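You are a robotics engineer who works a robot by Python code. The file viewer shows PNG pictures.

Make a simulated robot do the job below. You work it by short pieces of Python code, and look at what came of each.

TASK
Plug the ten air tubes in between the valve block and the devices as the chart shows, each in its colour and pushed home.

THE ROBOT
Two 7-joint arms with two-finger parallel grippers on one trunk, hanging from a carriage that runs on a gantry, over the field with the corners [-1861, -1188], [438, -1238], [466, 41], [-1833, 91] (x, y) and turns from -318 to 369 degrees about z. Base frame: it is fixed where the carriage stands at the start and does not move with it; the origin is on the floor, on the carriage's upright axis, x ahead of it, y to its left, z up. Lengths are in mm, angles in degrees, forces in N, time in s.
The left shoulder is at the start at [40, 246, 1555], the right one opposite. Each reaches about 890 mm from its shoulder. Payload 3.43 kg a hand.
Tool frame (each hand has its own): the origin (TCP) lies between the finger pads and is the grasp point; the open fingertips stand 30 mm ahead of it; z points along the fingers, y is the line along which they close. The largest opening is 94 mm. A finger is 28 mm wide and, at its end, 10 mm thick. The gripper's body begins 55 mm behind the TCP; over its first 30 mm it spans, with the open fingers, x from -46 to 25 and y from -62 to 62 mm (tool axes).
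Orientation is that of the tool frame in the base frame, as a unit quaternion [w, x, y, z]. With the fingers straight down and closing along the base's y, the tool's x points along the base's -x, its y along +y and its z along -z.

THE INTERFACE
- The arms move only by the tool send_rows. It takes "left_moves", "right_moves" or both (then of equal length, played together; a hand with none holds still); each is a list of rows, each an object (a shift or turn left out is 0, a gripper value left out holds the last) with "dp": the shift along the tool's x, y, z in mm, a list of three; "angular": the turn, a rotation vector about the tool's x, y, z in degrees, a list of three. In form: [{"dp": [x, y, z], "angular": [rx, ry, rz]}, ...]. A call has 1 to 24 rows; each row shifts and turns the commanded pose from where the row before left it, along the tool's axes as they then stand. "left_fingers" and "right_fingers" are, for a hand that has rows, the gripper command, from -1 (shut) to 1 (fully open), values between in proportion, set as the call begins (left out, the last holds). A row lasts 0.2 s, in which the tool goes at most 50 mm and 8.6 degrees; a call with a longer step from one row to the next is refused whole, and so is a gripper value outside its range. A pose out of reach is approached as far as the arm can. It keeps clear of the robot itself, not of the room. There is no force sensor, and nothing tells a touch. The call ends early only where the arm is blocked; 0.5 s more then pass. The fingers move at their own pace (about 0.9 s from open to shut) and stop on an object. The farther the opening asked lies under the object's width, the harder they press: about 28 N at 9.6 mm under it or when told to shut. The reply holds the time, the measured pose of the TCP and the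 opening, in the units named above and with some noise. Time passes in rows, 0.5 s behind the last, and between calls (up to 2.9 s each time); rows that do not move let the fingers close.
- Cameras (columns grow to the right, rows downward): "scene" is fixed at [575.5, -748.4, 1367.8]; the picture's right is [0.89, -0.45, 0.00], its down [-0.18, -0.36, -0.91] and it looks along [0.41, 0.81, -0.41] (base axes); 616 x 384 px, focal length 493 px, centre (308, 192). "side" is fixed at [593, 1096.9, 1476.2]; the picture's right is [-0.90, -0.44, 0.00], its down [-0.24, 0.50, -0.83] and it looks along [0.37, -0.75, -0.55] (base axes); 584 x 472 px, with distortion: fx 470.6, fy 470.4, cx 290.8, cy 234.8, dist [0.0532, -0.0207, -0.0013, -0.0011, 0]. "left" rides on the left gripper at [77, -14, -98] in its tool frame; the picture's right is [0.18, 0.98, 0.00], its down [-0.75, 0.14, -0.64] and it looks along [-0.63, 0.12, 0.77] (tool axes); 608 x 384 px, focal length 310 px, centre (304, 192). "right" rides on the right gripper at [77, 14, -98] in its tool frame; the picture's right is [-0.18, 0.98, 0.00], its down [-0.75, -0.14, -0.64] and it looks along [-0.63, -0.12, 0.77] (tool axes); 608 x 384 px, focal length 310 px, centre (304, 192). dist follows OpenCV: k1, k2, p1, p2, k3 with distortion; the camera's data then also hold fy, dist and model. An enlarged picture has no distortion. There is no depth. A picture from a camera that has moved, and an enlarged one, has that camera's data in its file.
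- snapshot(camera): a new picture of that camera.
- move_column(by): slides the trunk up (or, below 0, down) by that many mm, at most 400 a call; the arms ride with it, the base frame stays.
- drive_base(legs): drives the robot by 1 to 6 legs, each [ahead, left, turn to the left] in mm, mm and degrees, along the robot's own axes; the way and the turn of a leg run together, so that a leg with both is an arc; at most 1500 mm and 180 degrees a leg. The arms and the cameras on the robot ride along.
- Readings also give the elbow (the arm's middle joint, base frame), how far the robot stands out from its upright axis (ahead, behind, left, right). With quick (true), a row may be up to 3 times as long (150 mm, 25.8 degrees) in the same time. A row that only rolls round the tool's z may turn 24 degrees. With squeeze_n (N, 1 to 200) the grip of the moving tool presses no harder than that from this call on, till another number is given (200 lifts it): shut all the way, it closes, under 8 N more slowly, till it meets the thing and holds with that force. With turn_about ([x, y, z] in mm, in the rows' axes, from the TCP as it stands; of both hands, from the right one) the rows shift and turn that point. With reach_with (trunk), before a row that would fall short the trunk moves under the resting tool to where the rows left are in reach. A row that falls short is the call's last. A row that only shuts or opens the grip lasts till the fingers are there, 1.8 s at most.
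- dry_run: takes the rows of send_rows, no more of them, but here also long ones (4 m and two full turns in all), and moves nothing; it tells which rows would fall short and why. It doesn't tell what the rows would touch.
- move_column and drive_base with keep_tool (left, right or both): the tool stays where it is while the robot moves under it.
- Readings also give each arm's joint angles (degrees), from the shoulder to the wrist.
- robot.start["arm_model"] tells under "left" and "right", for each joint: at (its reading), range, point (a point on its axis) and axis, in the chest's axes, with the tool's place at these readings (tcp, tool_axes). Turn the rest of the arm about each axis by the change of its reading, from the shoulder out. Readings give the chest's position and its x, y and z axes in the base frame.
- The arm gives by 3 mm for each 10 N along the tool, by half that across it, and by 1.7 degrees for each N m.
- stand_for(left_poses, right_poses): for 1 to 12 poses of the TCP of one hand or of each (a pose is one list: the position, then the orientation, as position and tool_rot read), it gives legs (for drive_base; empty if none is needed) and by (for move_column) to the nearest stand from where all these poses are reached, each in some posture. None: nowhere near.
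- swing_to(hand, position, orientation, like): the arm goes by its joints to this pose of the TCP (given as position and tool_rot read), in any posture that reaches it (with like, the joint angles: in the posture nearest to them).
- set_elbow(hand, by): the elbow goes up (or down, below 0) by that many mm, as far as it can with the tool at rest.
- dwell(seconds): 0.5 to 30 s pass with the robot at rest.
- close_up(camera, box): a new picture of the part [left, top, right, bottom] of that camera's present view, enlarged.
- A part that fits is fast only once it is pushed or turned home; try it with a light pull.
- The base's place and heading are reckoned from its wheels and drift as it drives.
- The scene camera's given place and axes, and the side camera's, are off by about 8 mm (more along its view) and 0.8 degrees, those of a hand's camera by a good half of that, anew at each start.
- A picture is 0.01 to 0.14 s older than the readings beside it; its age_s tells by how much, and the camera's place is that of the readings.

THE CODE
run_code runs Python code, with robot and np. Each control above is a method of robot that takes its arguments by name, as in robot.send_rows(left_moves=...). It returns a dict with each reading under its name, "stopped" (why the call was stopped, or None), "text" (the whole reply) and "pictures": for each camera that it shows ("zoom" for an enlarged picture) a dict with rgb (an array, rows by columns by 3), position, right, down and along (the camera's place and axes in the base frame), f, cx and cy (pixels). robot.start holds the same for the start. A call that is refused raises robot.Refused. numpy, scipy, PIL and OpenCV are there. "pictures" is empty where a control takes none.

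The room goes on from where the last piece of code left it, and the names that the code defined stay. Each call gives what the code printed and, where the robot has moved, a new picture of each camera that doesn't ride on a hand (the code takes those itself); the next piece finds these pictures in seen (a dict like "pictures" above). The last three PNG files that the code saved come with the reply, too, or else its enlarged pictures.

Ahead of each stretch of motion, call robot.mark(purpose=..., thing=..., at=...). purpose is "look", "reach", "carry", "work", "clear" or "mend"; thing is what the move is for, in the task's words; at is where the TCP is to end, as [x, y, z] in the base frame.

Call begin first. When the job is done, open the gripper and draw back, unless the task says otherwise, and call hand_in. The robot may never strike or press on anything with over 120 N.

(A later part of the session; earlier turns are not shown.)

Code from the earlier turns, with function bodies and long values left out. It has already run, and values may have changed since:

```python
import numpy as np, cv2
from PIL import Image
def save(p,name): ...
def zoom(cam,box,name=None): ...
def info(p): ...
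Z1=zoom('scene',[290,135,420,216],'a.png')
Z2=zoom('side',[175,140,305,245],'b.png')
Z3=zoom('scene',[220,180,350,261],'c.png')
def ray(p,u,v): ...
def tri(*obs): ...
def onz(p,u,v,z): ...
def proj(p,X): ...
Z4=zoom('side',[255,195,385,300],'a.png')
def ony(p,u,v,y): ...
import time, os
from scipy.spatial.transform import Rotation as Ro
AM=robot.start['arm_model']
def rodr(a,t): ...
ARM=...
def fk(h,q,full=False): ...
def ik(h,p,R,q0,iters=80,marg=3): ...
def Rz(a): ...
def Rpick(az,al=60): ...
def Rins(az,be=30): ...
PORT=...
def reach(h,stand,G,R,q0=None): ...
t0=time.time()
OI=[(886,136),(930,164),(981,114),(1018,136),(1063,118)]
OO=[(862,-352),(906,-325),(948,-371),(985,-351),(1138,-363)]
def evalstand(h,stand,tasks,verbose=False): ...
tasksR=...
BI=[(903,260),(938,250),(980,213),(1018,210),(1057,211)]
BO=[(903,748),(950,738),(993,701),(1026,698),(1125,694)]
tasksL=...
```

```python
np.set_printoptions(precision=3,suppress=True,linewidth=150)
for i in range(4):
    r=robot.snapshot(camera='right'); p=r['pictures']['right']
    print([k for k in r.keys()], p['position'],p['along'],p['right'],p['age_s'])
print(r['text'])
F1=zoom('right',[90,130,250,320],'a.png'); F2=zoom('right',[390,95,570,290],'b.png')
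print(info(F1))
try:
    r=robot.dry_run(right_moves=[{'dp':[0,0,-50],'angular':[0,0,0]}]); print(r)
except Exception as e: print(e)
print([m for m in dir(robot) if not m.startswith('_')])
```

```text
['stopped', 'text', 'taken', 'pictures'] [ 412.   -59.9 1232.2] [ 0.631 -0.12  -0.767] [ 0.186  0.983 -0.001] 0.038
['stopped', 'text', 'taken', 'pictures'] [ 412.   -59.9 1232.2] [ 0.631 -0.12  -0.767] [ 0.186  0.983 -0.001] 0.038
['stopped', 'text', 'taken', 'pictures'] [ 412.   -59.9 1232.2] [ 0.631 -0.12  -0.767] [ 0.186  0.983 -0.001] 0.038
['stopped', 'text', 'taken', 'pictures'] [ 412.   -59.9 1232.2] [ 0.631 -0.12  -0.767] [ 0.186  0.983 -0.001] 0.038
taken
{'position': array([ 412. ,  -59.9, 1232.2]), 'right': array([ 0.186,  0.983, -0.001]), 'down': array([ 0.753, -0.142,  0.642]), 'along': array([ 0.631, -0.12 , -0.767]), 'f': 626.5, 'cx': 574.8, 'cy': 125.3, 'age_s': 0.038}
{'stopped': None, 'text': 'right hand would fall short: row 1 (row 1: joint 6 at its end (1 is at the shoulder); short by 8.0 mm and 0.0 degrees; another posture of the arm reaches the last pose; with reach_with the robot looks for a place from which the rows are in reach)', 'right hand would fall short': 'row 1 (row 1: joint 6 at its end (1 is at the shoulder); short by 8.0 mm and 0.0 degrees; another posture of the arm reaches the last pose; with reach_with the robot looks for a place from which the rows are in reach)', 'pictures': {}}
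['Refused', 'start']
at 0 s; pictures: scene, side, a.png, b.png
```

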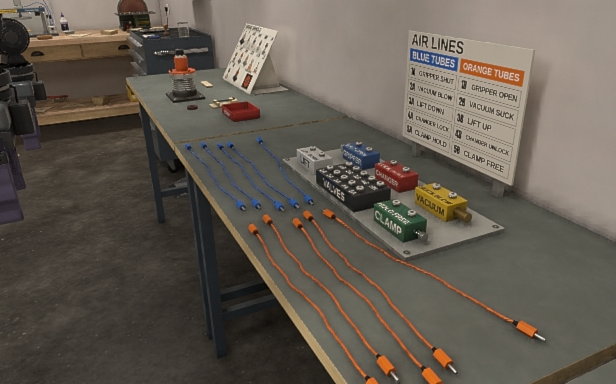

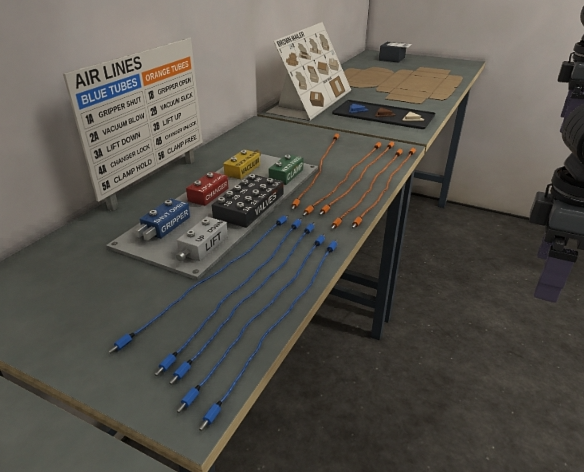

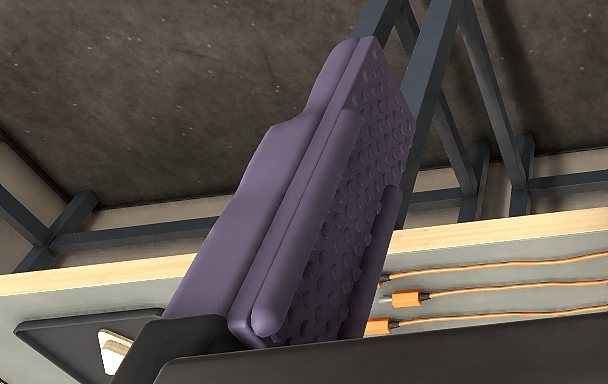

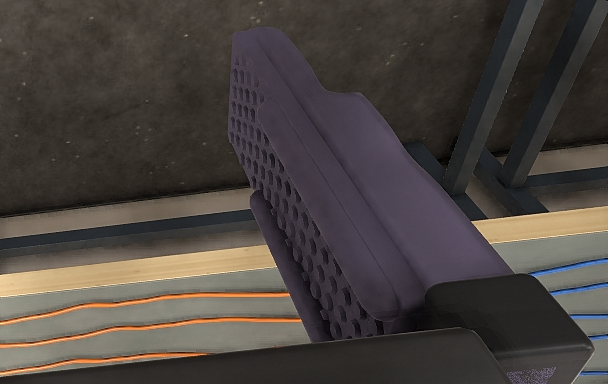

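```python
np.set_printoptions(precision=1,suppress=True,linewidth=150)
tasksR=[('oi1',(*OI[0],862),Rpick(90)),('oi5',(*OI[4],862),Rpick(90)),('oo1',(*OO[0],862),Rpick(-90)),('oo2',(*OO[1],862),Rpick(-90)),('oo4',(*OO[3],862),Rpick(-90)),('oo5',(*OO[4],862),Rpick(-80)),('drag',(1010,-90,862),Rpick(-115)),('drag2',(1050,-200,862),Rpick(-105))]+[(k,(*PORT[k],935),Rins(a)) for k,a in [('OPEN',25),('UNLOCK',0),('SUCK',0),('1B',0),('5B',0),('UP',25),('FREE',0)]]
for st in [(458,34,50,1340),(458,34,50,1400),(458,34,30,1450),(458,34,10,1400)]:
    print(st); evalstand('right',st,tasksR,True)
```

```text
(458, 34, 50, 1340)
   oi1 0.0 [ -12.   74.  -51.  116.   16.    2. -136.] [ 914. -303. 1224.]
   oi5 0.1 [  41.  -14.   89.   90.   29. -112.   34.] [ 772.  110. 1087.]
   oo1 0.0 [ -57.   22.   26.  117.  -27. -110.  -22.] [ 622. -371. 1149.]
   oo2 2.9 [ -54.   33.   17.  114.   -1. -112.  -39.] [ 686. -378. 1154.]
   oo4 0.0 [ -43.   31.   29.  102.  -22. -109.  -36.] [ 704. -346. 1114.]
   oo5 0.0 [-30.  47.  21.  80. -18. -94. -46.] [ 813. -323. 1132.]
   drag 0.1 [  64.   -5.  107.   66.   79.   42. -161.] [ 867.  138. 1185.]
   drag2 27.7 [  78.   52. -144.   72.  -81.    8.   86.] [1005.  -92. 1270.]
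   OPEN 0.0 [ 51.  15.   0.  36.  -3. -59.  18.] [ 916.   60. 1159.]
   UNLOCK 0.0 [ 29.  21.   7.  68.  12. -75.  25.] [ 882.  -36. 1079.]
   SUCK 0.0 [ 18.  19.  25.  80.   9. -77.  13.] [ 848.  -78. 1049.]
   1B 0.0 [ 28.  19. -13.  76.  15. -84.  41.] [ 867.  -25. 1070.]
   5B 0.0 [  8.  20.   7.  97.  15. -85.  28.] [ 813. -114. 1031.]
   UP 0.0 [ 42.   9. -15.  55.  -0. -70.  34.] [ 866.   68. 1112.]
   FREE 0.0 [ -3.   6.  35. 112.  17. -83.  -1.] [ 717. -120. 1004.]
(458, 34, 50, 1400)
   oi1 0.0 [  -5.   67.  -60.  104.   17.    6. -138.] [ 903. -286. 1241.]
   oi5 0.0 [  40.   -9.   92.   76.   41. -105.   19.] [ 795.   88. 1140.]
   oo1 0.0 [ -54.   31.   13.  106.  -11. -104.  -24.] [ 670. -374. 1208.]
   oo2 0.0 [ -46.   30.   15.  102.  -17. -108.  -25.] [ 688. -351. 1178.]
   oo4 0.0 [ -39.   34.   19.   91.  -18. -103.  -31.] [ 729. -336. 1169.]
   oo5 0.0 [-22.  48.   8.  68. -18. -87. -40.] [ 834. -299. 1183.]
   drag 0.0 [  59.    4.  114.   45.   81.   47. -148.] [ 894.   87. 1216.]
   drag2 0.1 [  44.    4.   86.   52.   81.   19. -163.] [ 863.   53. 1159.]
   OPEN 5.5 [ 57.  14.  -1.  16.  -0. -44.  16.] [ 922.   78. 1245.]
   UNLOCK 0.0 [ 29.  20.   6.  59.   9. -66.  29.] [ 879.  -33. 1136.]
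   SUCK 0.0 [ 17.  19.  25.  72.   5. -68.  17.] [ 843.  -80. 1106.]
   1B 0.0 [ 27.  17. -13.  68.  16. -75.  41.] [ 855.  -18. 1123.]
   5B 0.0 [  7.  18.   7.  90.  12. -76.  31.] [ 801. -113. 1086.]
   UP 0.0 [ 44.   8. -17.  43.  -1. -60.  37.] [ 865.   76. 1176.]
   FREE 0.0 [ -6.   5.  37. 105.   2. -74.  13.] [ 702. -129. 1063.]
(458, 34, 30, 1450)
   oi1 0.0 [  24.   47.  -80.   85.    1.   12. -142.] [ 825. -302. 1222.]
   oi5 0.0 [ 49.  -8.  95.  41.  45. -78.   7.] [ 830.  -19. 1226.]
   oo1 0.0 [ -21.   43.  -21.   91.   -8. -106.  -26.] [ 671. -384. 1200.]
   oo2 0.0 [ -12.   41.  -23.   86.  -11. -108.  -28.] [ 697. -356. 1184.]
   oo4 0.0 [  -2.   41.  -23.   72.  -14. -101.  -32.] [ 741. -335. 1187.]
   oo5 0.0 [ 30.  39. -48.  35. -18. -77. -36.] [ 848. -249. 1218.]
   drag 2.2 [  43.    5.  -31.   10.    0. -104.  -28.] [ 842.  -48. 1222.]
   drag2 0.0 [  31.   21.  -31.   33.  -11. -105.  -30.] [ 834. -157. 1189.]
   OPEN 97.0 [ 61.  -6. -14.   7.  -0. -35.  18.] [ 863.   30. 1313.]
   UNLOCK 29.6 [ 60.   2. -23.   5.   0. -39.  44.] [ 882.   -5. 1306.]
   SUCK 0.0 [ 44.  12.  -9.  32.   0. -49.  31.] [ 868.  -92. 1232.]
   1B 9.9 [ 59.  -9. -36.   5.  -0. -44.  60.] [ 838.   50. 1301.]
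   5B 0.0 [ 29.  11. -21.  61.   5. -64.  42.] [ 804. -113. 1170.]
   UP 68.8 [ 59. -16. -30.   5.  -0. -38.  36.] [ 813.   80. 1310.]
   FREE 0.0 [  8.  16.   1.  84.  -2. -66.  32.] [ 726. -202. 1131.]
(458, 34, 10, 1400)
   oi1 0.0 [  43.   32.  -90.   82.  -14.   12. -141.] [ 770. -319. 1178.]
   oi5 0.0 [ 54. -15.  82.  22.  34. -68.  26.] [ 799.  -95. 1206.]
   oo1 5.7 [   9.   44.  -51.   92.   -0. -112.  -40.] [ 638. -407. 1147.]
   oo2 4.8 [  15.  -20.   22.   69.   81.   -4. -169.] [ 632.  -79. 1096.]
   oo4 0.0 [  25.   33.  -48.   67.  -17. -105.  -36.] [ 713. -340. 1142.]
   oo5 4.5 [ 52.   9. -64.   5.   0. -68. -60.] [ 815. -181. 1201.]
   drag 33.0 [  52.  -12.  -45.    5.    0. -105.  -32.] [ 790.  -63. 1216.]
   drag2 16.9 [  47.    2.  -52.   20.    0. -103.  -43.] [ 797. -144. 1184.]
   OPEN 163.7 [ 62. -20. -22.   8.  -0. -37.  16.] [ 804.  -26. 1278.]
   UNLOCK 86.2 [ 64. -17. -30.   5.  -0. -42.  40.] [ 815.  -38. 1283.]
   SUCK 40.7 [ 64.  -9. -21.   5.  -0. -41.  30.] [ 837.  -85. 1281.]
   1B 70.4 [ 61. -20. -48.  10. -13. -46.  71.] [ 794.  -17. 1268.]
   5B 0.0 [ 50.  -8. -38.  34.  -5. -57.  50.] [ 796.  -91. 1205.]
   UP 130.7 [ 56. -20. -52.  22. -13. -37.  55.] [ 779.  -18. 1241.]
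   FREE 0.0 [ 28.   8. -21.  71.  -6. -68.  36.] [ 728. -205. 1116.]
at 0 s; pictures: none, as the robot has not moved
```

```python
LOG=[]
ST=dict(robot.start)
def upd(r):
    for k,v in r.items():
        if k not in('pictures',): ST[k]=v
    LOG.append({k:v for k,v in r.items() if k!='pictures'})
    if r.get('stopped'): print('STOPPED',r['stopped'])
    return r
def q2R(q): return Ro.from_quat([q[1],q[2],q[3],q[0]]).as_matrix()
def R2q(R):
    q=Ro.from_matrix(R).as_quat(); return [float(q[3]),float(q[0]),float(q[1]),float(q[2])]
def meas(h): return np.array(ST[h+'_position'],float),q2R(ST[h+'_tool_rot'])
def arc(dx,dy,th):
    a=np.radians(th)/2; v=Rz(-th/2)@np.array([dx,dy,0])/(np.sin(a)/a if abs(a)>1e-6 else 1)
    return [float(v[0]),float(v[1]),float(th)]
robot.mark(purpose='reach',thing='orange air tube',at=[820,370,1134])
r=upd(robot.drive_base(legs=[arc(456,32,52)]))
print(r['text']); print(r['pictures'].keys())
V1=robot.snapshot(camera='right')['pictures']['right']; save(V1,'a.png')
V1L=robot.snapshot(camera='left')['pictures']['left']; save(V1L,'b.png')
```

```text
t: 2.9
left_position: [405.1, 688.6, 1068.6]
left_tool_rot: [0.0, -0.444, 0.896, 0.0]
left_width: 93.9
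left_joint angles: [16.1, 6.0, 22.4, 80.7, -5.4, -97.8, -17.9]
left_elbow: [311.1, 338.0, 1242.6]
right_position: [803.9, 378.4, 1133.8]
right_tool_rot: [0.0, -0.445, 0.895, -0.001]
right_width: 94.1
right_joint angles: [16.0, -5.4, -21.0, 91.4, 2.6, -108.3, 19.2]
right_elbow: [705.3, 37.5, 1239.1]
trunk travel left (down, up): [-708.0, 73.0]
robot x, y, heading: [444.8, 34.0, 52.8]
stands out: [544.0, 94.0, 491.0, 309.0]
chest position: [447.2, 33.7, 1555.7]
chest axes: [[0.6049, 0.7963, -0.0002], [-0.7963, 0.6049, 0.0], [0.0001, 0.0001, 1.0]]
dict_keys([])
at 3 s; pictures: scene, side, a.png, b.png
```

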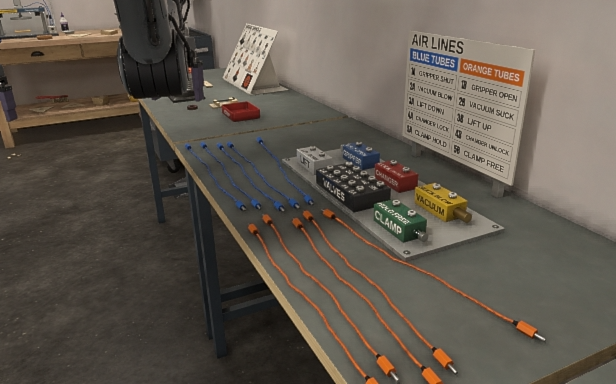

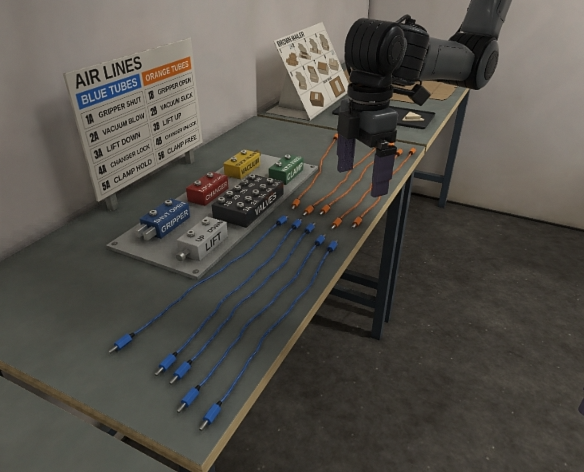

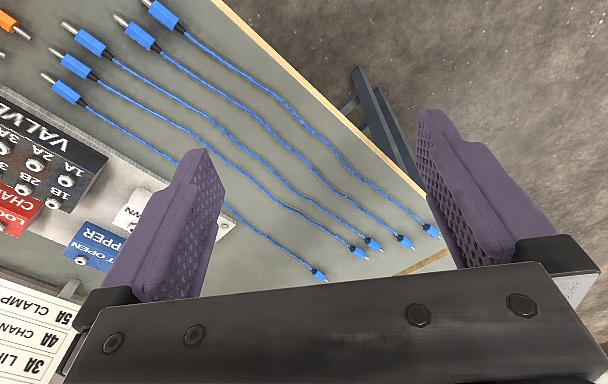

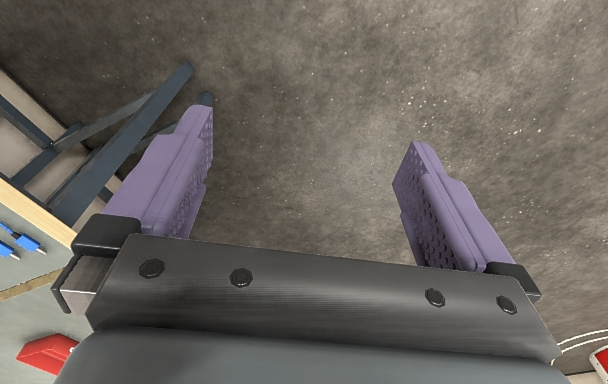

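```python
H1=zoom('side',[320,70,450,210],'a.png')
V1a=zoom('right',[0,130,190,280],'b.png')
V1b=zoom('right',[0,0,190,120],'c.png')
V1c=zoom('right',[290,200,450,300])
print(info(V1a))
```

```text
{'position': array([ 745.2,  326. , 1232.9]), 'right': array([-0.7,  0.7, -0. ]), 'down': array([0.6, 0.5, 0.6]), 'along': array([ 0.5,  0.4, -0.8]), 'f': 793.6, 'cx': 778.2, 'cy': 158.7, 'age_s': 0.049}
at 3 s; pictures: a.png, b.png, c.png
```

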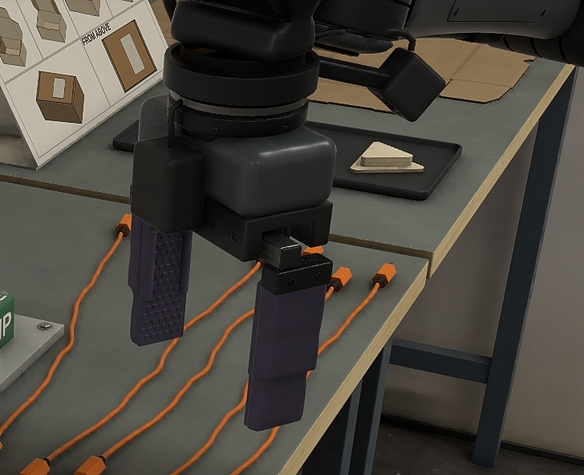

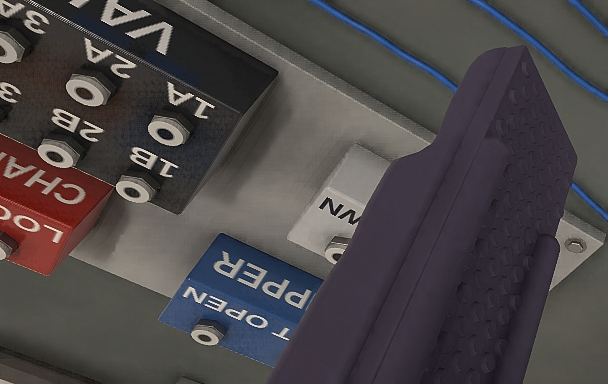

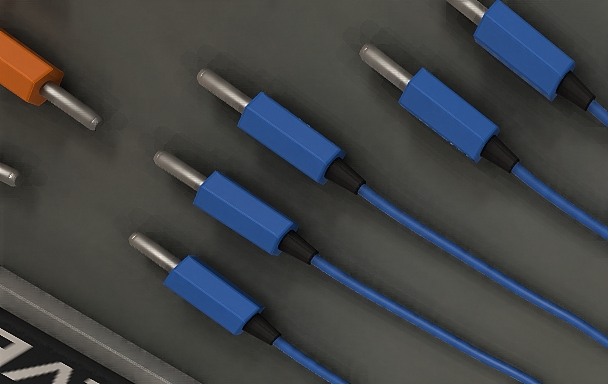

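```python
from scipy.spatial.transform import Slerp
from scipy.interpolate import CubicSpline, PchipInterpolator
CMD={h:meas(h) for h in('left','right')}
def ang(Ra,Rb): return np.degrees(np.linalg.norm(Ro.from_matrix(Ra.T@Rb).as_rotvec()))
def plan(start,wps,v=40,w=8,ease=True,nmin=1):
    """poses along a smooth path through the waypoints (p,R); v mm and w degrees a row at most"""
    P=[start[0]]+[np.array(a,float) for a,b in wps];Rs=[start[1]]+[b for a,b in wps]
    c=np.r_[0,np.cumsum([max(np.linalg.norm(P[i+1]-P[i])/v,ang(Rs[i],Rs[i+1])/w,1e-3) for i in range(len(wps))])]
    ps=PchipInterpolator(c,np.array(P)) if len(wps)>1 else (lambda t:P[0]+np.outer(t/c[-1],P[1]-P[0]))
    sl=Slerp(c,Ro.from_matrix(np.array(Rs)))
    t=np.linspace(0,c[-1],600);pp=ps(t);rr=sl(t)
    ds=np.maximum(np.linalg.norm(np.diff(pp,axis=0),axis=1)/v,np.degrees((rr[:-1].inv()*rr[1:]).magnitude())/w)+1e-9
    S=np.r_[0,np.cumsum(ds)];L=S[-1]
    n=max(nmin,int(np.ceil(L+(0.9 if ease and L>1.5 else 0))))
    wt=np.ones(n)
    if ease and n>=3: wt[0]=0.65;wt[-1]=0.45
    u=np.cumsum(wt)/wt.sum()*L
    tt=np.clip(np.interp(u,S,t),0,c[-1]);tt[-1]=c[-1]
    return list(zip(ps(tt),sl(tt).as_matrix()))
def torows(start,poses):
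    rows=[];p,R=start
    for p2,R2 in poses:
        rows.append({'dp':[round(float(x),3) for x in R.T@(p2-p)],'angular':[round(float(x),4) for x in np.degrees(Ro.from_matrix(R.T@R2).as_rotvec())]});p,R=p2,R2
    return rows
def dry(h,poses,start=None):
    start=start or CMD[h]
    k=int(np.ceil(len(poses)/24))
    if k>1: poses=poses[(len(poses)-1)%k::k]
    return robot.dry_run(**{h+'_moves':torows(start,poses)})['text']
def fing(wd): return float(np.clip(wd/47-1,-1,1))
def play(h,poses,width=None,**kw):
    nch=int(np.ceil(len(poses)/24));per=int(np.ceil(len(poses)/nch))
    for i in range(0,len(poses),per):
        ch=poses[i:i+per];a={h+'_moves':torows(CMD[h],ch)}
        if width is not None and i==0: a[h+'_fingers']=fing(width)
        r=upd(robot.send_rows(**a,**kw));CMD[h]=ch[-1]
        m=meas(h);e=m[0]-CMD[h][0]
        print(h,'t',r['t'],'at',m[0],'err',e,'rot',np.degrees(Ro.from_matrix(m[1]@CMD[h][1].T).as_rotvec()).round(2).tolist(),'w',r[h+'_width'],'q',r[h+'_joint angles'])
        if r['stopped'] or np.linalg.norm(e)>6: print(r['text']); return r
    return r
def chest():
    return np.array(ST['chest position']),Rz(ST['robot x, y, heading'][2])
def simpath(h,poses,dz=0,q=None,every=3):
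    c,Rc=chest();c=c+[0,0,dz];q=np.array(ST[h+'_joint angles']) if q is None else q
    for i,(p,R) in enumerate(poses):
        q,e,P=ik(h,Rc.T@(p-c),Rc.T@R,q,iters=22)
        if i%every==0 or i==len(poses)-1: print(i,round(e,1),q.round(),(Rc@P[3]+c).round())
    return q
print(onz(Z3,487,146,855),onz(Z3,550,181,855),onz(Z4,168,63,872),onz(Z4,197,13,872))
Rp=Rpick(98)
ps=plan(CMD['right'],[(np.array([1060,85,1130.]),Rp)])
print(len(ps),ang(CMD['right'][1],Rp)); simpath('right',ps); print(dry('right',ps))
```

```text
[1080.6  167.9  855. ] [1089.4  120.3  855. ] [1040.7  170.   872. ] [1050.7  110.5  872. ]
19 141.2236381500453
0 0.0 [  15.   -6.  -18.   93.    6. -109.   17.] [ 703.   34. 1238.]
3 0.0 [  11.   -8.   -4.   98.   20. -112.   11.] [ 683.   23. 1233.]
6 8.8 [  12.  -20.   23.  102.    6. -112.   20.] [ 640.   54. 1245.]
9 25.0 [  14.  -20.   35.  102.   24. -112.   14.] [ 653.   61. 1248.]
12 39.6 [  23.  -20.   56.  100.   24. -112.   20.] [ 683.   88. 1262.]
15 38.3 [  42.  -20.   90.   99.   -6. -112.   46.] [ 731.  144. 1311.]
18 36.0 [  48.  -14.  101.   96.   -6. -112.   56.] [ 773.  144. 1325.]
right hand would fall short: row 4, 5, 6, 7, 8, 9, 10, 11, 12, 13, 14, 15, 16, 17, 18, 19 (row 4: the arm would meet the robot's body; short by 16.0 mm and 6.0 degrees; another posture of the arm reaches the last pose; with reach_with the robot looks for a place from which the rows are in reach)
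at 3 s; pictures: scene, side
```

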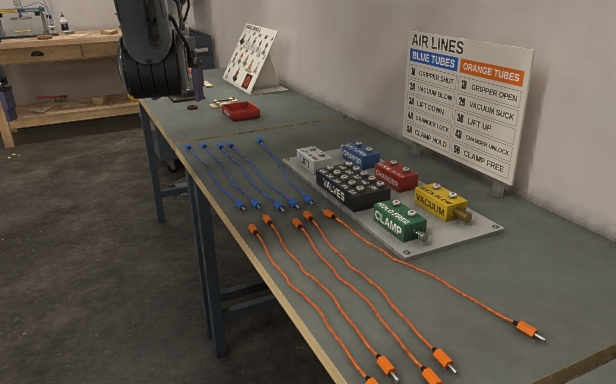

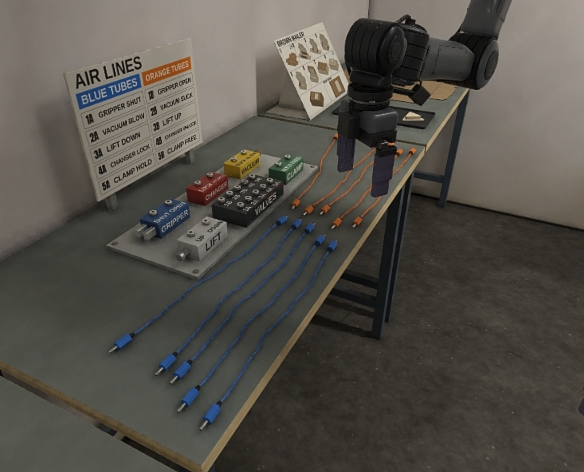

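```python
from scipy.optimize import minimize
rng=np.random.default_rng(0)
def ikq(h,p,R,q0,iters=40,marg=4):
    m=ARM[h];q=np.array(q0,float);lo=m['rng'][:,0]+marg;hi=m['rng'][:,1]-marg
    for it in range(iters):
        pp,RR,P,A=fk(h,q,True)
        e=np.r_[p-pp,200*cv2.Rodrigues(R@RR.T)[0].ravel()]
        if np.linalg.norm(e)<0.3: break
        J=np.vstack([np.cross(A,pp-P).T,200*A.T]);W=np.ones(7)
        for rep in range(3):
            Jw=J*W;dq=np.degrees(Jw.T@np.linalg.solve(Jw@Jw.T+200*np.eye(6),e))
            bad=(((q>=hi-1e-6)&(dq>0))|((q<=lo+1e-6)&(dq<0)))&(W>0)
            if not bad.any(): break
            W[bad]=0
        n=np.abs(dq).max()
        if n>25: dq*=25/n
        q=np.clip(q+dq,lo,hi)
    return q,np.linalg.norm(e),P
def allsol(h,stand,p,R,n=40):
    x,y,hd,zc=stand;Rc=Rz(hd);c=np.array([x,y,zc]);out=[];rg=ARM[h]['rng']
    for i in range(n):
        q0=rg[:,0]+(rg[:,1]-rg[:,0])*rng.uniform(.1,.9,7);q0[0]=rng.uniform(-40,90);q0[1]=rng.uniform(0,80)
        q,e,P=ikq(h,Rc.T@(p-c),Rc.T@R,q0)
        if e<1: out.append((q,Rc@P[3]+c,np.minimum(q-rg[:,0],rg[:,1]-q).min()))
    return out
def tcp_for(G,R): return np.array(G,float)-R@np.array([-10,0,22.])
t0=time.time()
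for stand in [(445,34,53,1385),(445,34,53,1550),(445,34,80,1385),(445,34,80,1550),(445,34,105,1450)]:
    print(stand)
    for nm,G,az in [('oi1',(886,136,862),90),('oi3',(981,114,862),90),('oi5',(1063,118,862),100)]:
        R=Rpick(az,55);S=[a for a in allsol('right',stand,tcp_for(G,R),R) if a[0][6]>-20 and a[1][2]>960]
        S.sort(key=lambda a:-a[2]);print('  ',nm,len(S),[(a[0].round().tolist(),a[1].round().tolist()) for a in S[:2]])
print(time.time()-t0)
```

```text
(445, 34, 53, 1385)
   oi1 0 []
   oi3 1 [([49.0, -19.0, 117.0, 98.0, -15.0, -108.0, 55.0], [742.0, 159.0, 1158.0])]
   oi5 8 [([41.0, -7.0, 98.0, 79.0, -6.0, -109.0, 55.0], [791.0, 101.0, 1127.0]), ([42.0, -7.0, 99.0, 79.0, -8.0, -109.0, 57.0], [792.0, 102.0, 1128.0])]
(445, 34, 53, 1550)
   oi1 14 [([-12.0, 4.0, 34.0, 62.0, -61.0, -10.0, 149.0], [670.0, -143.0, 1215.0]), ([-13.0, 5.0, 32.0, 62.0, -59.0, -9.0, 151.0], [673.0, -149.0, 1217.0])]
   oi3 12 [([39.0, 3.0, 120.0, 50.0, 47.0, -80.0, -9.0], [821.0, 49.0, 1277.0]), ([39.0, 5.0, 122.0, 47.0, 53.0, -77.0, -16.0], [832.0, 41.0, 1280.0])]
   oi5 10 [([28.0, 22.0, 104.0, 10.0, -1.0, -71.0, 43.0], [871.0, -66.0, 1280.0]), ([29.0, 22.0, 105.0, 10.0, 1.0, -71.0, 41.0], [872.0, -65.0, 1280.0])]
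(445, 34, 80, 1385)
   oi1 0 []
   oi3 0 []
   oi5 0 []
(445, 34, 80, 1550)
   oi1 11 [([-32.0, 2.0, 45.0, 67.0, -54.0, 11.0, 158.0], [700.0, -134.0, 1252.0]), ([-33.0, 2.0, 44.0, 68.0, -53.0, 11.0, 159.0], [702.0, -137.0, 1254.0])]
   oi3 15 [([-27.0, 18.0, 45.0, 48.0, -59.0, 18.0, 158.0], [794.0, -114.0, 1258.0]), ([-28.0, 18.0, 42.0, 49.0, -57.0, 20.0, 160.0], [795.0, -119.0, 1261.0])]
   oi5 9 [([15.0, 27.0, 136.0, 31.0, 12.0, -88.0, 24.0], [872.0, 53.0, 1261.0]), ([14.0, 28.0, 136.0, 30.0, 17.0, -87.0, 20.0], [877.0, 50.0, 1263.0])]
(445, 34, 105, 1450)
   oi1 9 [([-45.0, -19.0, 73.0, 84.0, -65.0, 15.0, 167.0], [654.0, -103.0, 1209.0]), ([-46.0, -18.0, 71.0, 85.0, -63.0, 16.0, 168.0], [658.0, -108.0, 1214.0])]
   oi3 7 [([-46.0, -3.0, 75.0, 66.0, -69.0, 21.0, 165.0], [749.0, -92.0, 1210.0]), ([-47.0, -3.0, 73.0, 66.0, -68.0, 22.0, 166.0], [750.0, -95.0, 1213.0])]
   oi5 9 [([-46.0, 31.0, 47.0, 22.0, -74.0, 51.0, 151.0], [909.0, 6.0, 1243.0]), ([-46.0, 31.0, 47.0, 22.0, -74.0, 51.0, 151.0], [909.0, 6.0, 1243.0])]
5.576808214187622
at 3 s; pictures: none, as the robot has not moved
```

```python
def Rpick2(az,al=45):   # camera under the hand at the pick
    return Rpick(az,al)@np.diag([-1.,-1,1])
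def Rins2(az,be=45):
    return Rins(az,be)@np.diag([-1.,-1,1])
for st in [(445,34,52.8,1385),(445,34,52.8,1340)]:
    print(st)
    for nm,G,R in [('oi1',(886,136,862),Rpick2(90)),('oi5',(1063,118,862),Rpick2(100))]+[(k,(*PORT[k],935),Rins2(a)) for k,a in [('OPEN',0),('UNLOCK',0),('SUCK',0),('SUCK',-30),('1B',0),('5B',0),('UP',0),('FREE',0),('FREE',-30)]]:
        S=[a for a in allsol('right',st,np.array(G)-R@np.array([10,0,22.]),R,20) if a[1][2]>960 and a[0][6]<100]
        S.sort(key=lambda a:-a[2]);print('  ',nm,len(S),[(a[0].round().tolist(),a[1].round().tolist()) for a in S[:1]])
W1=(np.array([1050,120,1130.]),Rz(55)@Rins(0,0))
W2=(np.array([1135,-340,1110.]),Rpick(-80))
p1=plan(CMD['right'],[W1]);p2=plan(W1,[W2])
q=simpath('right',p1);simpath('right',p2,q=q)
print(dry('right',p1+p2))
```

```text
(445, 34, 52.8, 1385)
   oi1 16 [([-34.0, 49.0, -5.0, 113.0, -25.0, -13.0, 32.0], [808.0, -315.0, 1181.0])]
   oi5 16 [([18.0, 74.0, -60.0, 83.0, -17.0, 22.0, 46.0], [950.0, -234.0, 1276.0])]
   OPEN 0 []
   UNLOCK 15 [([30.0, 49.0, -36.0, 66.0, -19.0, -55.0, -83.0], [943.0, -119.0, 1192.0])]
   SUCK 13 [([6.0, 58.0, -17.0, 78.0, -20.0, -50.0, -83.0], [921.0, -214.0, 1202.0])]
   SUCK 14 [([29.0, 51.0, -31.0, 63.0, -36.0, -71.0, -53.0], [946.0, -129.0, 1199.0])]
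   1B 14 [([45.0, 44.0, -60.0, 71.0, -36.0, -66.0, -52.0], [955.0, -54.0, 1210.0])]
   5B 16 [([28.0, 64.0, -53.0, 93.0, -34.0, -62.0, -47.0], [958.0, -185.0, 1245.0])]
   UP 12 [([51.0, 13.0, -51.0, 37.0, 1.0, -65.0, -95.0], [875.0, 102.0, 1191.0])]
   FREE 16 [([4.0, 88.0, -52.0, 108.0, -13.0, -54.0, -43.0], [947.0, -270.0, 1350.0])]
   FREE 13 [([-10.0, 51.0, 1.0, 98.0, -53.0, -83.0, -35.0], [873.0, -247.0, 1171.0])]
(445, 34, 52.8, 1340)
   oi1 16 [([-37.0, 47.0, 5.0, 121.0, -33.0, -16.0, 36.0], [797.0, -325.0, 1141.0])]
   oi5 15 [([15.0, 80.0, -54.0, 91.0, -19.0, 21.0, 49.0], [951.0, -250.0, 1262.0])]
   OPEN 11 [([52.0, 22.0, -35.0, 35.0, 2.0, -57.0, -113.0], [917.0, 62.0, 1162.0])]
   UNLOCK 14 [([22.0, 43.0, -16.0, 74.0, -14.0, -63.0, -103.0], [919.0, -123.0, 1117.0])]
   SUCK 15 [([1.0, 49.0, 4.0, 84.0, -22.0, -58.0, -99.0], [891.0, -212.0, 1120.0])]
   SUCK 15 [([24.0, 50.0, -17.0, 70.0, -37.0, -78.0, -60.0], [938.0, -141.0, 1145.0])]
   1B 13 [([41.0, 44.0, -47.0, 77.0, -42.0, -72.0, -56.0], [951.0, -66.0, 1157.0])]
   5B 14 [([7.0, 56.0, -17.0, 99.0, -35.0, -70.0, -66.0], [917.0, -208.0, 1149.0])]
   UP 11 [([58.0, 19.0, -58.0, 44.0, -27.0, -69.0, -68.0], [908.0, 92.0, 1179.0])]
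   FREE 12 [([20.0, 94.0, -64.0, 114.0, -23.0, -53.0, -36.0], [945.0, -277.0, 1340.0])]
   FREE 14 [([-14.0, 43.0, 14.0, 106.0, -39.0, -90.0, -60.0], [834.0, -250.0, 1096.0])]
0 0.0 [  15.   -4.  -19.   94.    4. -109.   15.] [ 711.   26. 1237.]
3 0.0 [   8.    2.   -7.  102.    8. -111.   -2.] [ 722.  -23. 1225.]
6 0.0 [   6.    5.    7.  104.   11. -111.  -20.] [ 733.  -51. 1223.]
9 0.0 [   7.    7.   19.  101.   13. -110.  -34.] [ 751.  -60. 1227.]
0 0.0 [   6.    9.   21.  101.   10. -112.  -36.] [ 755.  -72. 1227.]
3 15.0 [  -4.   18.   23.  101.    8. -112.  -47.] [ 766. -150. 1237.]
6 5.6 [ -12.   28.   27.   96.   -0. -112.  -53.] [ 782. -212. 1263.]
9 0.0 [ -23.   37.   28.   90.   -7. -105.  -56.] [ 792. -274. 1303.]
12 0.0 [-33.  45.  26.  82. -12. -95. -53.] [ 806. -316. 1350.]
right hand would fall short: row 3, 4, 5, 6, 7, 8, 9, 10, 11, 12, 13, 14, 15, 16, 17, 18, 19, 20, 21 (row 3: the arm would meet the robot's body; short by 36.0 mm and 0.0 degrees; another posture of the arm reaches the last pose; with reach_with the robot looks for a place from which the rows are in reach)
at 3 s; pictures: scene, side
```

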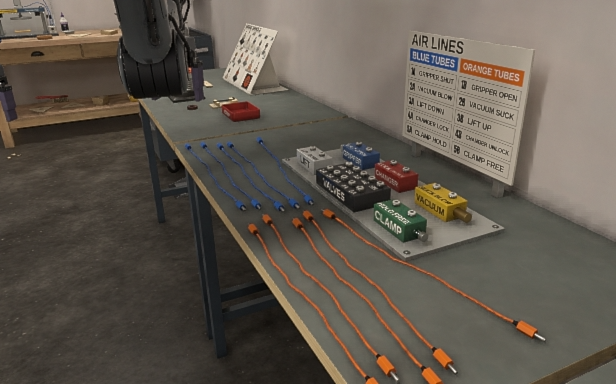

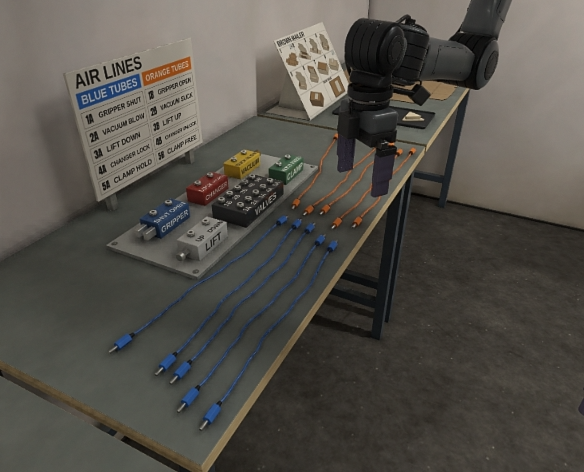

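```python
def dry(h,poses,start=None):
    start=start or CMD[h]
    k=int(np.ceil(len(poses)/24))
    if k>1: poses=poses[(len(poses)-1)%k::k]
    t=robot.dry_run(**{h+'_moves':torows(start,poses)})['text']
    return t
for W1 in [(np.array([1040,130,1070.]),Rins(25,15)),(np.array([1060,130,1060.]),Rins(30,20)),(np.array([1040,130,1060.]),Rins(40,10))]:
  for W2 in [(np.array([1135,-340,1090.]),Rpick(-80))]:
    p1=plan(CMD['right'],[W1]);p2=plan(W1,[W2])
    q=simpath('right',p1);simpath('right',p2,q=q)
    print(dry('right',p1));print(dry('right',p1+p2))
```

```text
0 0.0 [  14.   -3.  -20.   94.    5. -108.   18.] [ 712.   22. 1235.]
3 0.0 [   5.    4.  -12.  103.   11. -102.   12.] [ 720.  -47. 1222.]
6 0.0 [ -2.   5.   3. 105.  15. -94.   3.] [ 705.  -84. 1218.]
9 0.0 [ -2.   1.  18. 103.  14. -86.  -5.] [ 690.  -79. 1216.]
0 0.0 [ -2.   3.  20. 103.  13. -90.  -8.] [ 697.  -86. 1217.]
3 0.0 [  -5.   12.   26.  100.    6. -102.  -23.] [ 733. -132. 1225.]
6 0.0 [ -10.   22.   28.   94.   -2. -107.  -35.] [ 763. -187. 1246.]
9 0.0 [ -18.   32.   28.   88.  -10. -104.  -43.] [ 785. -248. 1282.]
12 0.0 [-29.  44.  24.  79. -18. -95. -46.] [ 809. -302. 1337.]
13 0.0 [-31.  46.  23.  78. -19. -93. -45.] [ 814. -309. 1347.]
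every row is in reach
right hand would fall short: row 14, 15, 16, 17, 18, 19, 20, 21 (row 14: the arm would meet the robot's body; short by 22.0 mm and 5.0 degrees; another posture of the arm reaches the last pose; with reach_with the robot looks for a place from which the rows are in reach)
0 0.0 [  14.   -3.  -20.   94.    5. -107.   17.] [ 712.   23. 1236.]
3 0.0 [   6.    4.  -12.  102.   10. -100.   11.] [ 720.  -43. 1222.]
6 0.0 [ -1.   4.   2. 104.  12. -91.   2.] [ 702.  -79. 1217.]
9 0.0 [ -1.  -2.  22. 101.   7. -80.  -8.] [ 680.  -68. 1216.]
10 0.0 [ -1.  -3.  25. 100.   5. -78.  -8.] [ 680.  -64. 1216.]
0 0.0 [ -1.  -1.  27. 101.   2. -83. -10.] [ 688.  -73. 1216.]
3 0.0 [ -3.   9.  32.  99.  -5. -97. -22.] [ 727. -118. 1222.]
6 0.0 [  -8.   20.   33.   94.  -11. -103.  -32.] [ 759. -178. 1242.]
9 0.0 [ -17.   31.   31.   87.  -18. -102.  -39.] [ 784. -243. 1279.]
12 0.0 [-29.  44.  25.  79. -23. -95. -41.] [ 811. -301. 1337.]
13 0.0 [-30.  46.  24.  77. -24. -93. -41.] [ 816. -308. 1347.]
every row is in reach
every row is in reach
0 0.0 [  14.   -3.  -20.   94.    4. -108.   17.] [ 711.   23. 1236.]
3 0.0 [   6.    2.   -9.  101.    9. -103.    5.] [ 713.  -38. 1222.]
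6 0.0 [  0.   2.   7. 102.  11. -96.  -9.] [ 699.  -65. 1217.]
9 0.0 [  2.  -1.  23.  99.  10. -90. -21.] [ 694.  -56. 1218.]
0 0.0 [  1.   1.  24.  99.   9. -93. -23.] [ 704.  -69. 1218.]
3 0.0 [  -4.   13.   26.   97.    4. -104.  -34.] [ 743. -131. 1227.]
6 0.0 [ -11.   24.   28.   92.   -4. -107.  -43.] [ 770. -199. 1252.]
9 0.0 [ -21.   35.   27.   85.  -11. -102.  -48.] [ 791. -265. 1296.]
12 0.0 [-31.  46.  23.  78. -16. -93. -47.] [ 813. -309. 1347.]
every row is in reach
right hand would fall short: row 13 (row 13: the arm would meet the robot's body; short by 10.0 mm and 2.0 degrees; another posture of the arm reaches the last pose; with reach_with the robot looks for a place from which the rows are in reach)
at 3 s; pictures: scene, side
```

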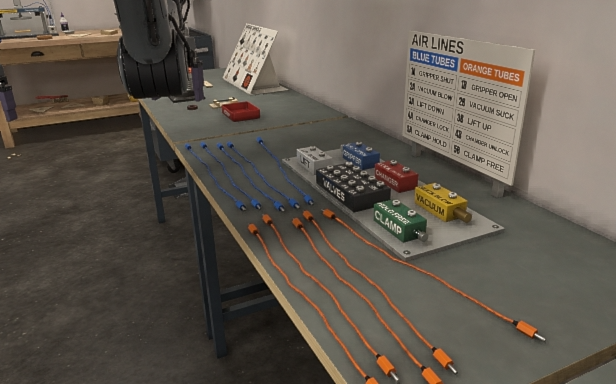

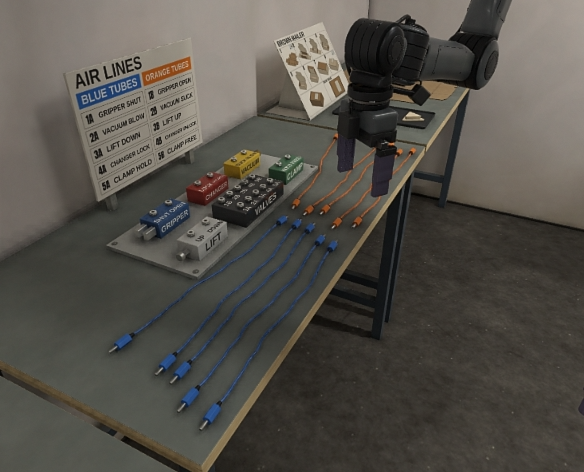

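```python
W1=(np.array([1060,130,1060.]),Rins(30,20))
robot.mark(purpose='reach',thing='orange air tube, outer plug',at=[1135,-350,885])
r=play('right',plan(CMD['right'],[W1]),width=30)
print(r['pictures'].keys())
V2=robot.snapshot(camera='right')['pictures']['right']; save(V2,'a.png')
print(info(V2))
```

```text
right t 5.5 at [1058.8  128.9 1059.3] err [-1.2 -1.1 -0.7] rot [0.03, 0.34, 0.02] w 30.2 q [-1.4, -1.9, 25.8, 100.6, -1.4, -78.8, -1.9]
dict_keys([])
{'position': array([ 960.7,   89.1, 1125.6]), 'right': array([-0.3,  0.9,  0.1]), 'down': array([0.5, 0.1, 0.9]), 'along': array([ 0.8,  0.3, -0.5]), 'f': 310.0, 'cx': 304.0, 'cy': 192.0, 'age_s': 0.042}
at 5 s; pictures: scene, side, a.png
```

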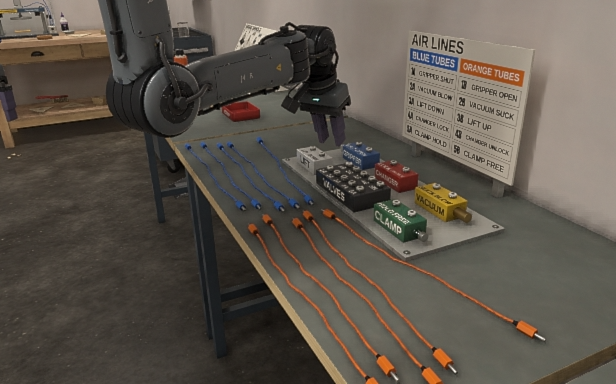

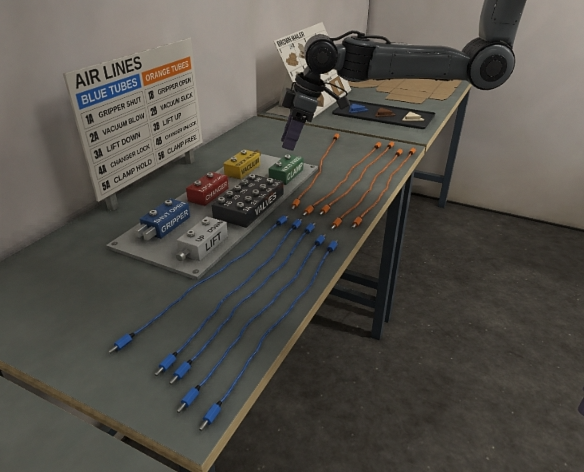

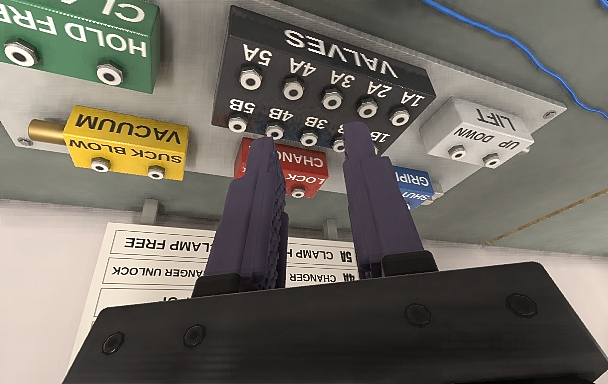

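```python
from scipy.ndimage import map_coordinates, gaussian_filter
SIZE={'scene':(616,384),'side':(584,472),'left':(608,384),'right':(608,384)}
CAL={c:np.zeros(6) for c in SIZE}     # shift (camera axes) and turn (rad) of each camera
def camR(p):
    M=np.c_[p['right'],p['down'],p['along']];U,_,Vt=np.linalg.svd(M);return U@Vt
def fix(p,cam=None,d=None,dv=None):
    cam=cam or p['cam'];d=CAL[cam] if d is None else d
    if dv is not None: d=d+dv
    R=camR(p);R2=R@cv2.Rodrigues(np.array(d[3:],float))[0];q=dict(p)
    q.update(position=np.array(p['position'])+R@d[:3],right=R2[:,0],down=R2[:,1],along=R2[:,2],cam=cam);return q
def projN(p,X):
    d=np.asarray(X,float)-p['position'];z=d@p['along'];x=(d@p['right'])/z;y=(d@p['down'])/z
    if 'dist' in p:
        k1,k2,p1,p2,k3=p['dist'];r2=x*x+y*y;f=1+k1*r2+k2*r2*r2
        x,y=x*f+2*p1*x*y+p2*(r2+2*x*x),y*f+p1*(r2+2*y*y)+2*p2*x*y
    return np.stack([p['cx']+p['f']*x,p['cy']+p.get('fy',p['f'])*y],-1)
def snap(cam):
    p=robot.snapshot(camera=cam)['pictures'][cam];p['cam']=cam;return p
def zoom(cam,box,name=None):
    p=robot.close_up(camera=cam,box=[int(round(b)) for b in box])['pictures']['zoom'];p['cam']=cam
    if name: save(p,name)
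    return p
def zoomat(cam,X,mag=6,name=None,full=None):
    full=full or snap(cam);u,v=projN(fix(full),X);W,H=SIZE[cam];w,h=W/mag,H/mag
    if not(0<u<W and 0<v<H): return None
    l=np.clip(u-w/2,0,W-w);t=np.clip(v-h/2,0,H-h)
    return zoom(cam,[l,t,l+w,t+h],name)
def samp(img,uv): return map_coordinates(img,[uv[...,1]-.5,uv[...,0]-.5],order=1,mode='nearest')
def findport(p,X,search=14,show=False):
    """p: a corrected picture; X: the port's top centre, roughly. Gives the centre on that level, radius of the hole, quality"""
    g=p['rgb'].astype(np.float32).min(2);X=np.array(X,float);st=.2;n=int((search+9)/st)
    a=np.arange(-n,n+1)*st;xx,yy=np.meshgrid(a,a);P=X+np.stack([xx,yy,0*xx],-1)
    o=samp(g,projN(p,P)).astype(np.float32)
    b=np.arange(-38,39)*st;rr=np.hypot(*np.meshgrid(b,b));T=(rr>3.7).astype(np.float32);M=(rr<7.5).astype(np.float32)
    m=cv2.matchTemplate(o,T,cv2.TM_CCOEFF_NORMED,mask=M);m[~np.isfinite(m)]=-1
    j,i=np.unravel_index(m.argmax(),m.shape);C=X+[a[i+38],a[j+38],0];sc=float(m.max())
    th=np.radians(np.arange(0,360,6));D=np.c_[np.cos(th),np.sin(th),0*th];r=np.arange(1.5,6.6,.05)
    for it in range(3):
        pr=samp(g,projN(p,C+D[:,None]*r[None,:,None]));lo=np.median(pr[:,r<2.4]);hi=np.median(pr[:,r>5.4])
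        e=r[0]+.05*((1-np.clip((pr-lo)/(hi-lo+1e-6),0,1)).sum(1)-.5)
        A=np.c_[np.ones(len(th)),D[:,:2]];w=np.ones(len(th))
        for k in range(4):
            x=np.linalg.lstsq(A*w[:,None],e*w,rcond=None)[0];res=e-A@x;w=1/np.sqrt(1+(res/.15)**2)
        C=C+[x[1],x[2],0]
    return C,x[0],sc,float(np.sqrt(np.mean(res**2)))
PW={k:np.array([*v,915.5]) for k,v in PORT.items()}
OBS=[]   # (view id, camera picture without rgb, name, uv)
VIEWS={}
def light(p): return {a:b for a,b in p.items() if a!='rgb'}
def addobs(vid,p,name,uv,sig=1.): 
    OBS.append((vid,light(p),name,np.array(uv,float),sig))
def tile(ims,name,cols=5,sz=(200,160)):
    ims=[cv2.resize(i,sz,interpolation=cv2.INTER_AREA) for i in ims]
    while len(ims)%cols: ims.append(np.zeros_like(ims[0]))
    Image.fromarray(np.vstack([np.hstack(ims[i:i+cols]) for i in range(0,len(ims),cols)])).save(name)
def crop(p,uv,hw=60,hh=48,txt=None,pts=None):
    im=p['rgb'].copy()
    if pts is not None:
        for a in pts: cv2.circle(im,(int(a[0]),int(a[1])),0,(255,0,0),-1)
    c=cv2.getRectSubPix(im,(2*hw,2*hh),(float(uv[0]),float(uv[1])));c=cv2.resize(c,(200,160))
    if txt: cv2.putText(c,txt,(3,14),0,.5,(0,255,0),1)
    return c
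def circ(C,r,n=40):
    t=np.linspace(0,2*np.pi,n);return C+r*np.c_[np.cos(t),np.sin(t),0*t]
# a first guess of the hand camera's error from the plain picture
for k,uv in {'5A':(251,80),'1A':(400,118),'HOLD':(109,75),'FREE':(20,55),'UP':(492,160),'BLOW':(100,165),'LOCK':(298,192)}.items():
    print(k,onz(V2,*uv,915.5)-PW[k],onz(V2,*uv,910)-PW[k])
print('V1',onz(V1a,168,131,915.5)-PW['1A'],onz(V1a,205,335,915.5)-PW['OPEN'])
```

```text
5A [-8.7  5.2  0. ] [-4.2  6.  -5.5]
1A [-10.4   7.3   0. ] [-5.9 11.9 -5.5]
HOLD [-7.5  2.   0. ] [-2.3  0.1 -5.5]
FREE [-7.3  0.5  0. ] [-2.1 -2.9 -5.5]
UP [-13.2   6.6   0. ] [-7.9 15.3 -5.5]
BLOW [-8.7  3.6  0. ] [-0.1  1.  -5.5]
LOCK [-12.    5.3   0. ] [-3.3  8.6 -5.5]
V1 [-7.8  2.2  0. ] [-7.   2.2  0. ]
at 5 s; pictures: none, as the robot has not moved
```

```python
def survey(cam,vid,keys,guess,mag=6,search=10,name=None,minsc=.7):
    full=snap(cam);ims=[];out={}
    for k in keys:
        z=zoomat(cam,guess[k],mag,full=full)
        if z is None: continue
        zc=fix(z);C,r,sc,rs=findport(zc,guess[k],search);uv=projN(zc,C)
        ok=sc>minsc and rs<.3 and 3<r<4.4
        hw=int(z['f']*16/np.linalg.norm(C-zc['position']))
        ims.append(crop(z,uv,hw,int(hw*.8),k+(' ok' if ok else ' NO'),projN(zc,circ(C,r))))
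        print(cam,k,C,round(r,2),round(sc,2),round(rs,2),ok)
        if ok: addobs(vid,z,k,uv,.7);out[k]=C
    if name: tile(ims,name)
    return out
g={k:v+[-8,4,0] for k,v in PW.items()}
o=survey('right','V2',['1A','2A','3A','4A','5A','5B','3B','UP','DOWN','HOLD','FREE','SUCK','BLOW','LOCK'],g,name='a.png')
g={k:v+[18,24,0] for k,v in PW.items()}
print(onz(Z1,190,152,915.5)-PW['1A'],onz(Z2,291,289,915.5)-PW['1A'])
g={k:v+onz(Z1,190,152,915.5)-PW['1A'] for k,v in PW.items()}
o=survey('scene','scene',list(PW),g,name='b.png',search=8)
g={k:v+onz(Z2,291,289,915.5)-PW['1A'] for k,v in PW.items()}
o=survey('side','side',list(PW),g,name='c.png',search=8)
```

```text
right 1A [1136.2  269.5  915.5] 3.89 0.96 0.06 True
right 2A [1135.6  232.3  915.5] 3.91 0.96 0.07 True
right 3A [1134.9  195.   915.5] 3.9 0.96 0.06 True
right 4A [1134.3  157.7  915.5] 3.91 0.96 0.06 True
right 5A [1133.6  120.4  915.5] 3.9 0.97 0.06 True
right 5B [1189.5  119.2  915.5] 3.87 0.97 0.06 True
right 3B [1190.8  193.9  915.5] 3.84 0.97 0.06 True
right UP [1167.8  428.6  915.5] 3.88 0.96 0.07 True
right DOWN [1166.9  373.   915.5] 3.88 0.96 0.06 True
right HOLD [1160.9   14.8  915.5] 3.93 0.96 0.05 True
right FREE [1159.8  -41.5  915.5] 3.89 0.97 0.05 True
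right SUCK [1295.8   43.4  915.5] 3.9 0.96 0.06 True
right BLOW [1295.   -12.7  915.5] 3.84 0.96 0.06 True
right LOCK [1298.3  219.3  915.5] 3.88 0.95 0.07 True
[14.7 14.   0. ] [-13.5  11.7   0. ]
scene 1A [1160.4  276.7  915.5] 3.82 0.94 0.13 True
scene 2A [1159.7  240.   915.5] 3.92 0.92 0.1 True
scene 3A [1158.8  203.3  915.5] 3.9 0.93 0.12 True
scene 4A [1158.   166.6  915.5] 3.89 0.93 0.12 True
scene 5A [1157.2  129.9  915.5] 3.83 0.94 0.09 True
scene 1B [1217.6  277.9  915.5] 3.91 0.92 0.08 True
scene 2B [1216.7  241.1  915.5] 3.86 0.92 0.12 True
scene 3B [1215.9  204.3  915.5] 3.92 0.93 0.11 True
scene 4B [1215.   167.3  915.5] 3.93 0.93 0.11 True
scene 5B [1214.2  130.4  915.5] 3.83 0.94 0.1 True
scene UP [1193.4  435.3  915.5] 3.81 0.91 0.13 True
scene DOWN [1192.1  380.2  915.5] 3.81 0.94 0.13 True
scene LOCK [1327.3  233.7  915.5] 3.89 0.93 0.11 True
scene UNLOCK [1326.1  178.1  915.5] 3.77 0.83 0.09 True
scene HOLD [1184.6   26.9  915.5] 3.89 0.94 0.09 True
scene FREE [1183.3  -28.6  915.5] 3.78 0.95 0.08 True
scene SHUT [1320.7  383.4  915.5] 4.62 0.4 0.64 False
scene OPEN [1329.8  352.8  915.5] 3.85 0.7 0.13 False
scene SUCK [1323.8   59.   915.5] 3.87 0.88 0.09 True
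scene BLOW [1322.6    3.3  915.5] 3.77 0.71 0.08 True
side 1A [1131.2  270.   915.5] 3.76 0.94 0.07 True
side 2A [1130.3  234.2  915.5] 3.8 0.93 0.08 True
side 3A [1129.4  198.5  915.5] 3.78 0.93 0.07 True
side 4A [1128.5  162.8  915.5] 3.77 0.93 0.07 True
side 5A [1127.6  127.   915.5] 3.76 0.92 0.06 True
side 1B [1185.2  268.6  915.5] 3.83 0.93 0.08 True
side 2B [1184.3  233.   915.5] 3.77 0.93 0.07 True
side 3B [1183.4  197.3  915.5] 3.76 0.93 0.06 True
side 4B [1182.3  161.9  915.5] 3.77 0.94 0.07 True
side 5B [1181.4  126.1  915.5] 3.74 0.94 0.06 True
side UP [1163.2  423.4  915.5] 3.77 0.96 0.06 True
side DOWN [1161.8  369.7  915.5] 3.76 0.97 0.06 True
side LOCK [1288.   221.9  915.5] 3.75 0.93 0.06 True
side UNLOCK [1286.5  168.5  915.5] 3.76 0.93 0.07 True
side HOLD [1153.    26.7  915.5] 3.76 0.93 0.06 True
side FREE [1151.6  -26.7  915.5] 3.68 0.93 0.06 True
side SHUT [1292.5  390.9  915.5] 3.75 0.94 0.06 True
side OPEN [1291.   337.2  915.5] 3.73 0.94 0.07 True
side SUCK [1283.5   53.3  915.5] 3.77 0.92 0.06 True
side BLOW [1282.1    0.   915.5] 3.7 0.92 0.06 True
at 5 s; pictures: a.png, b.png, c.png
```

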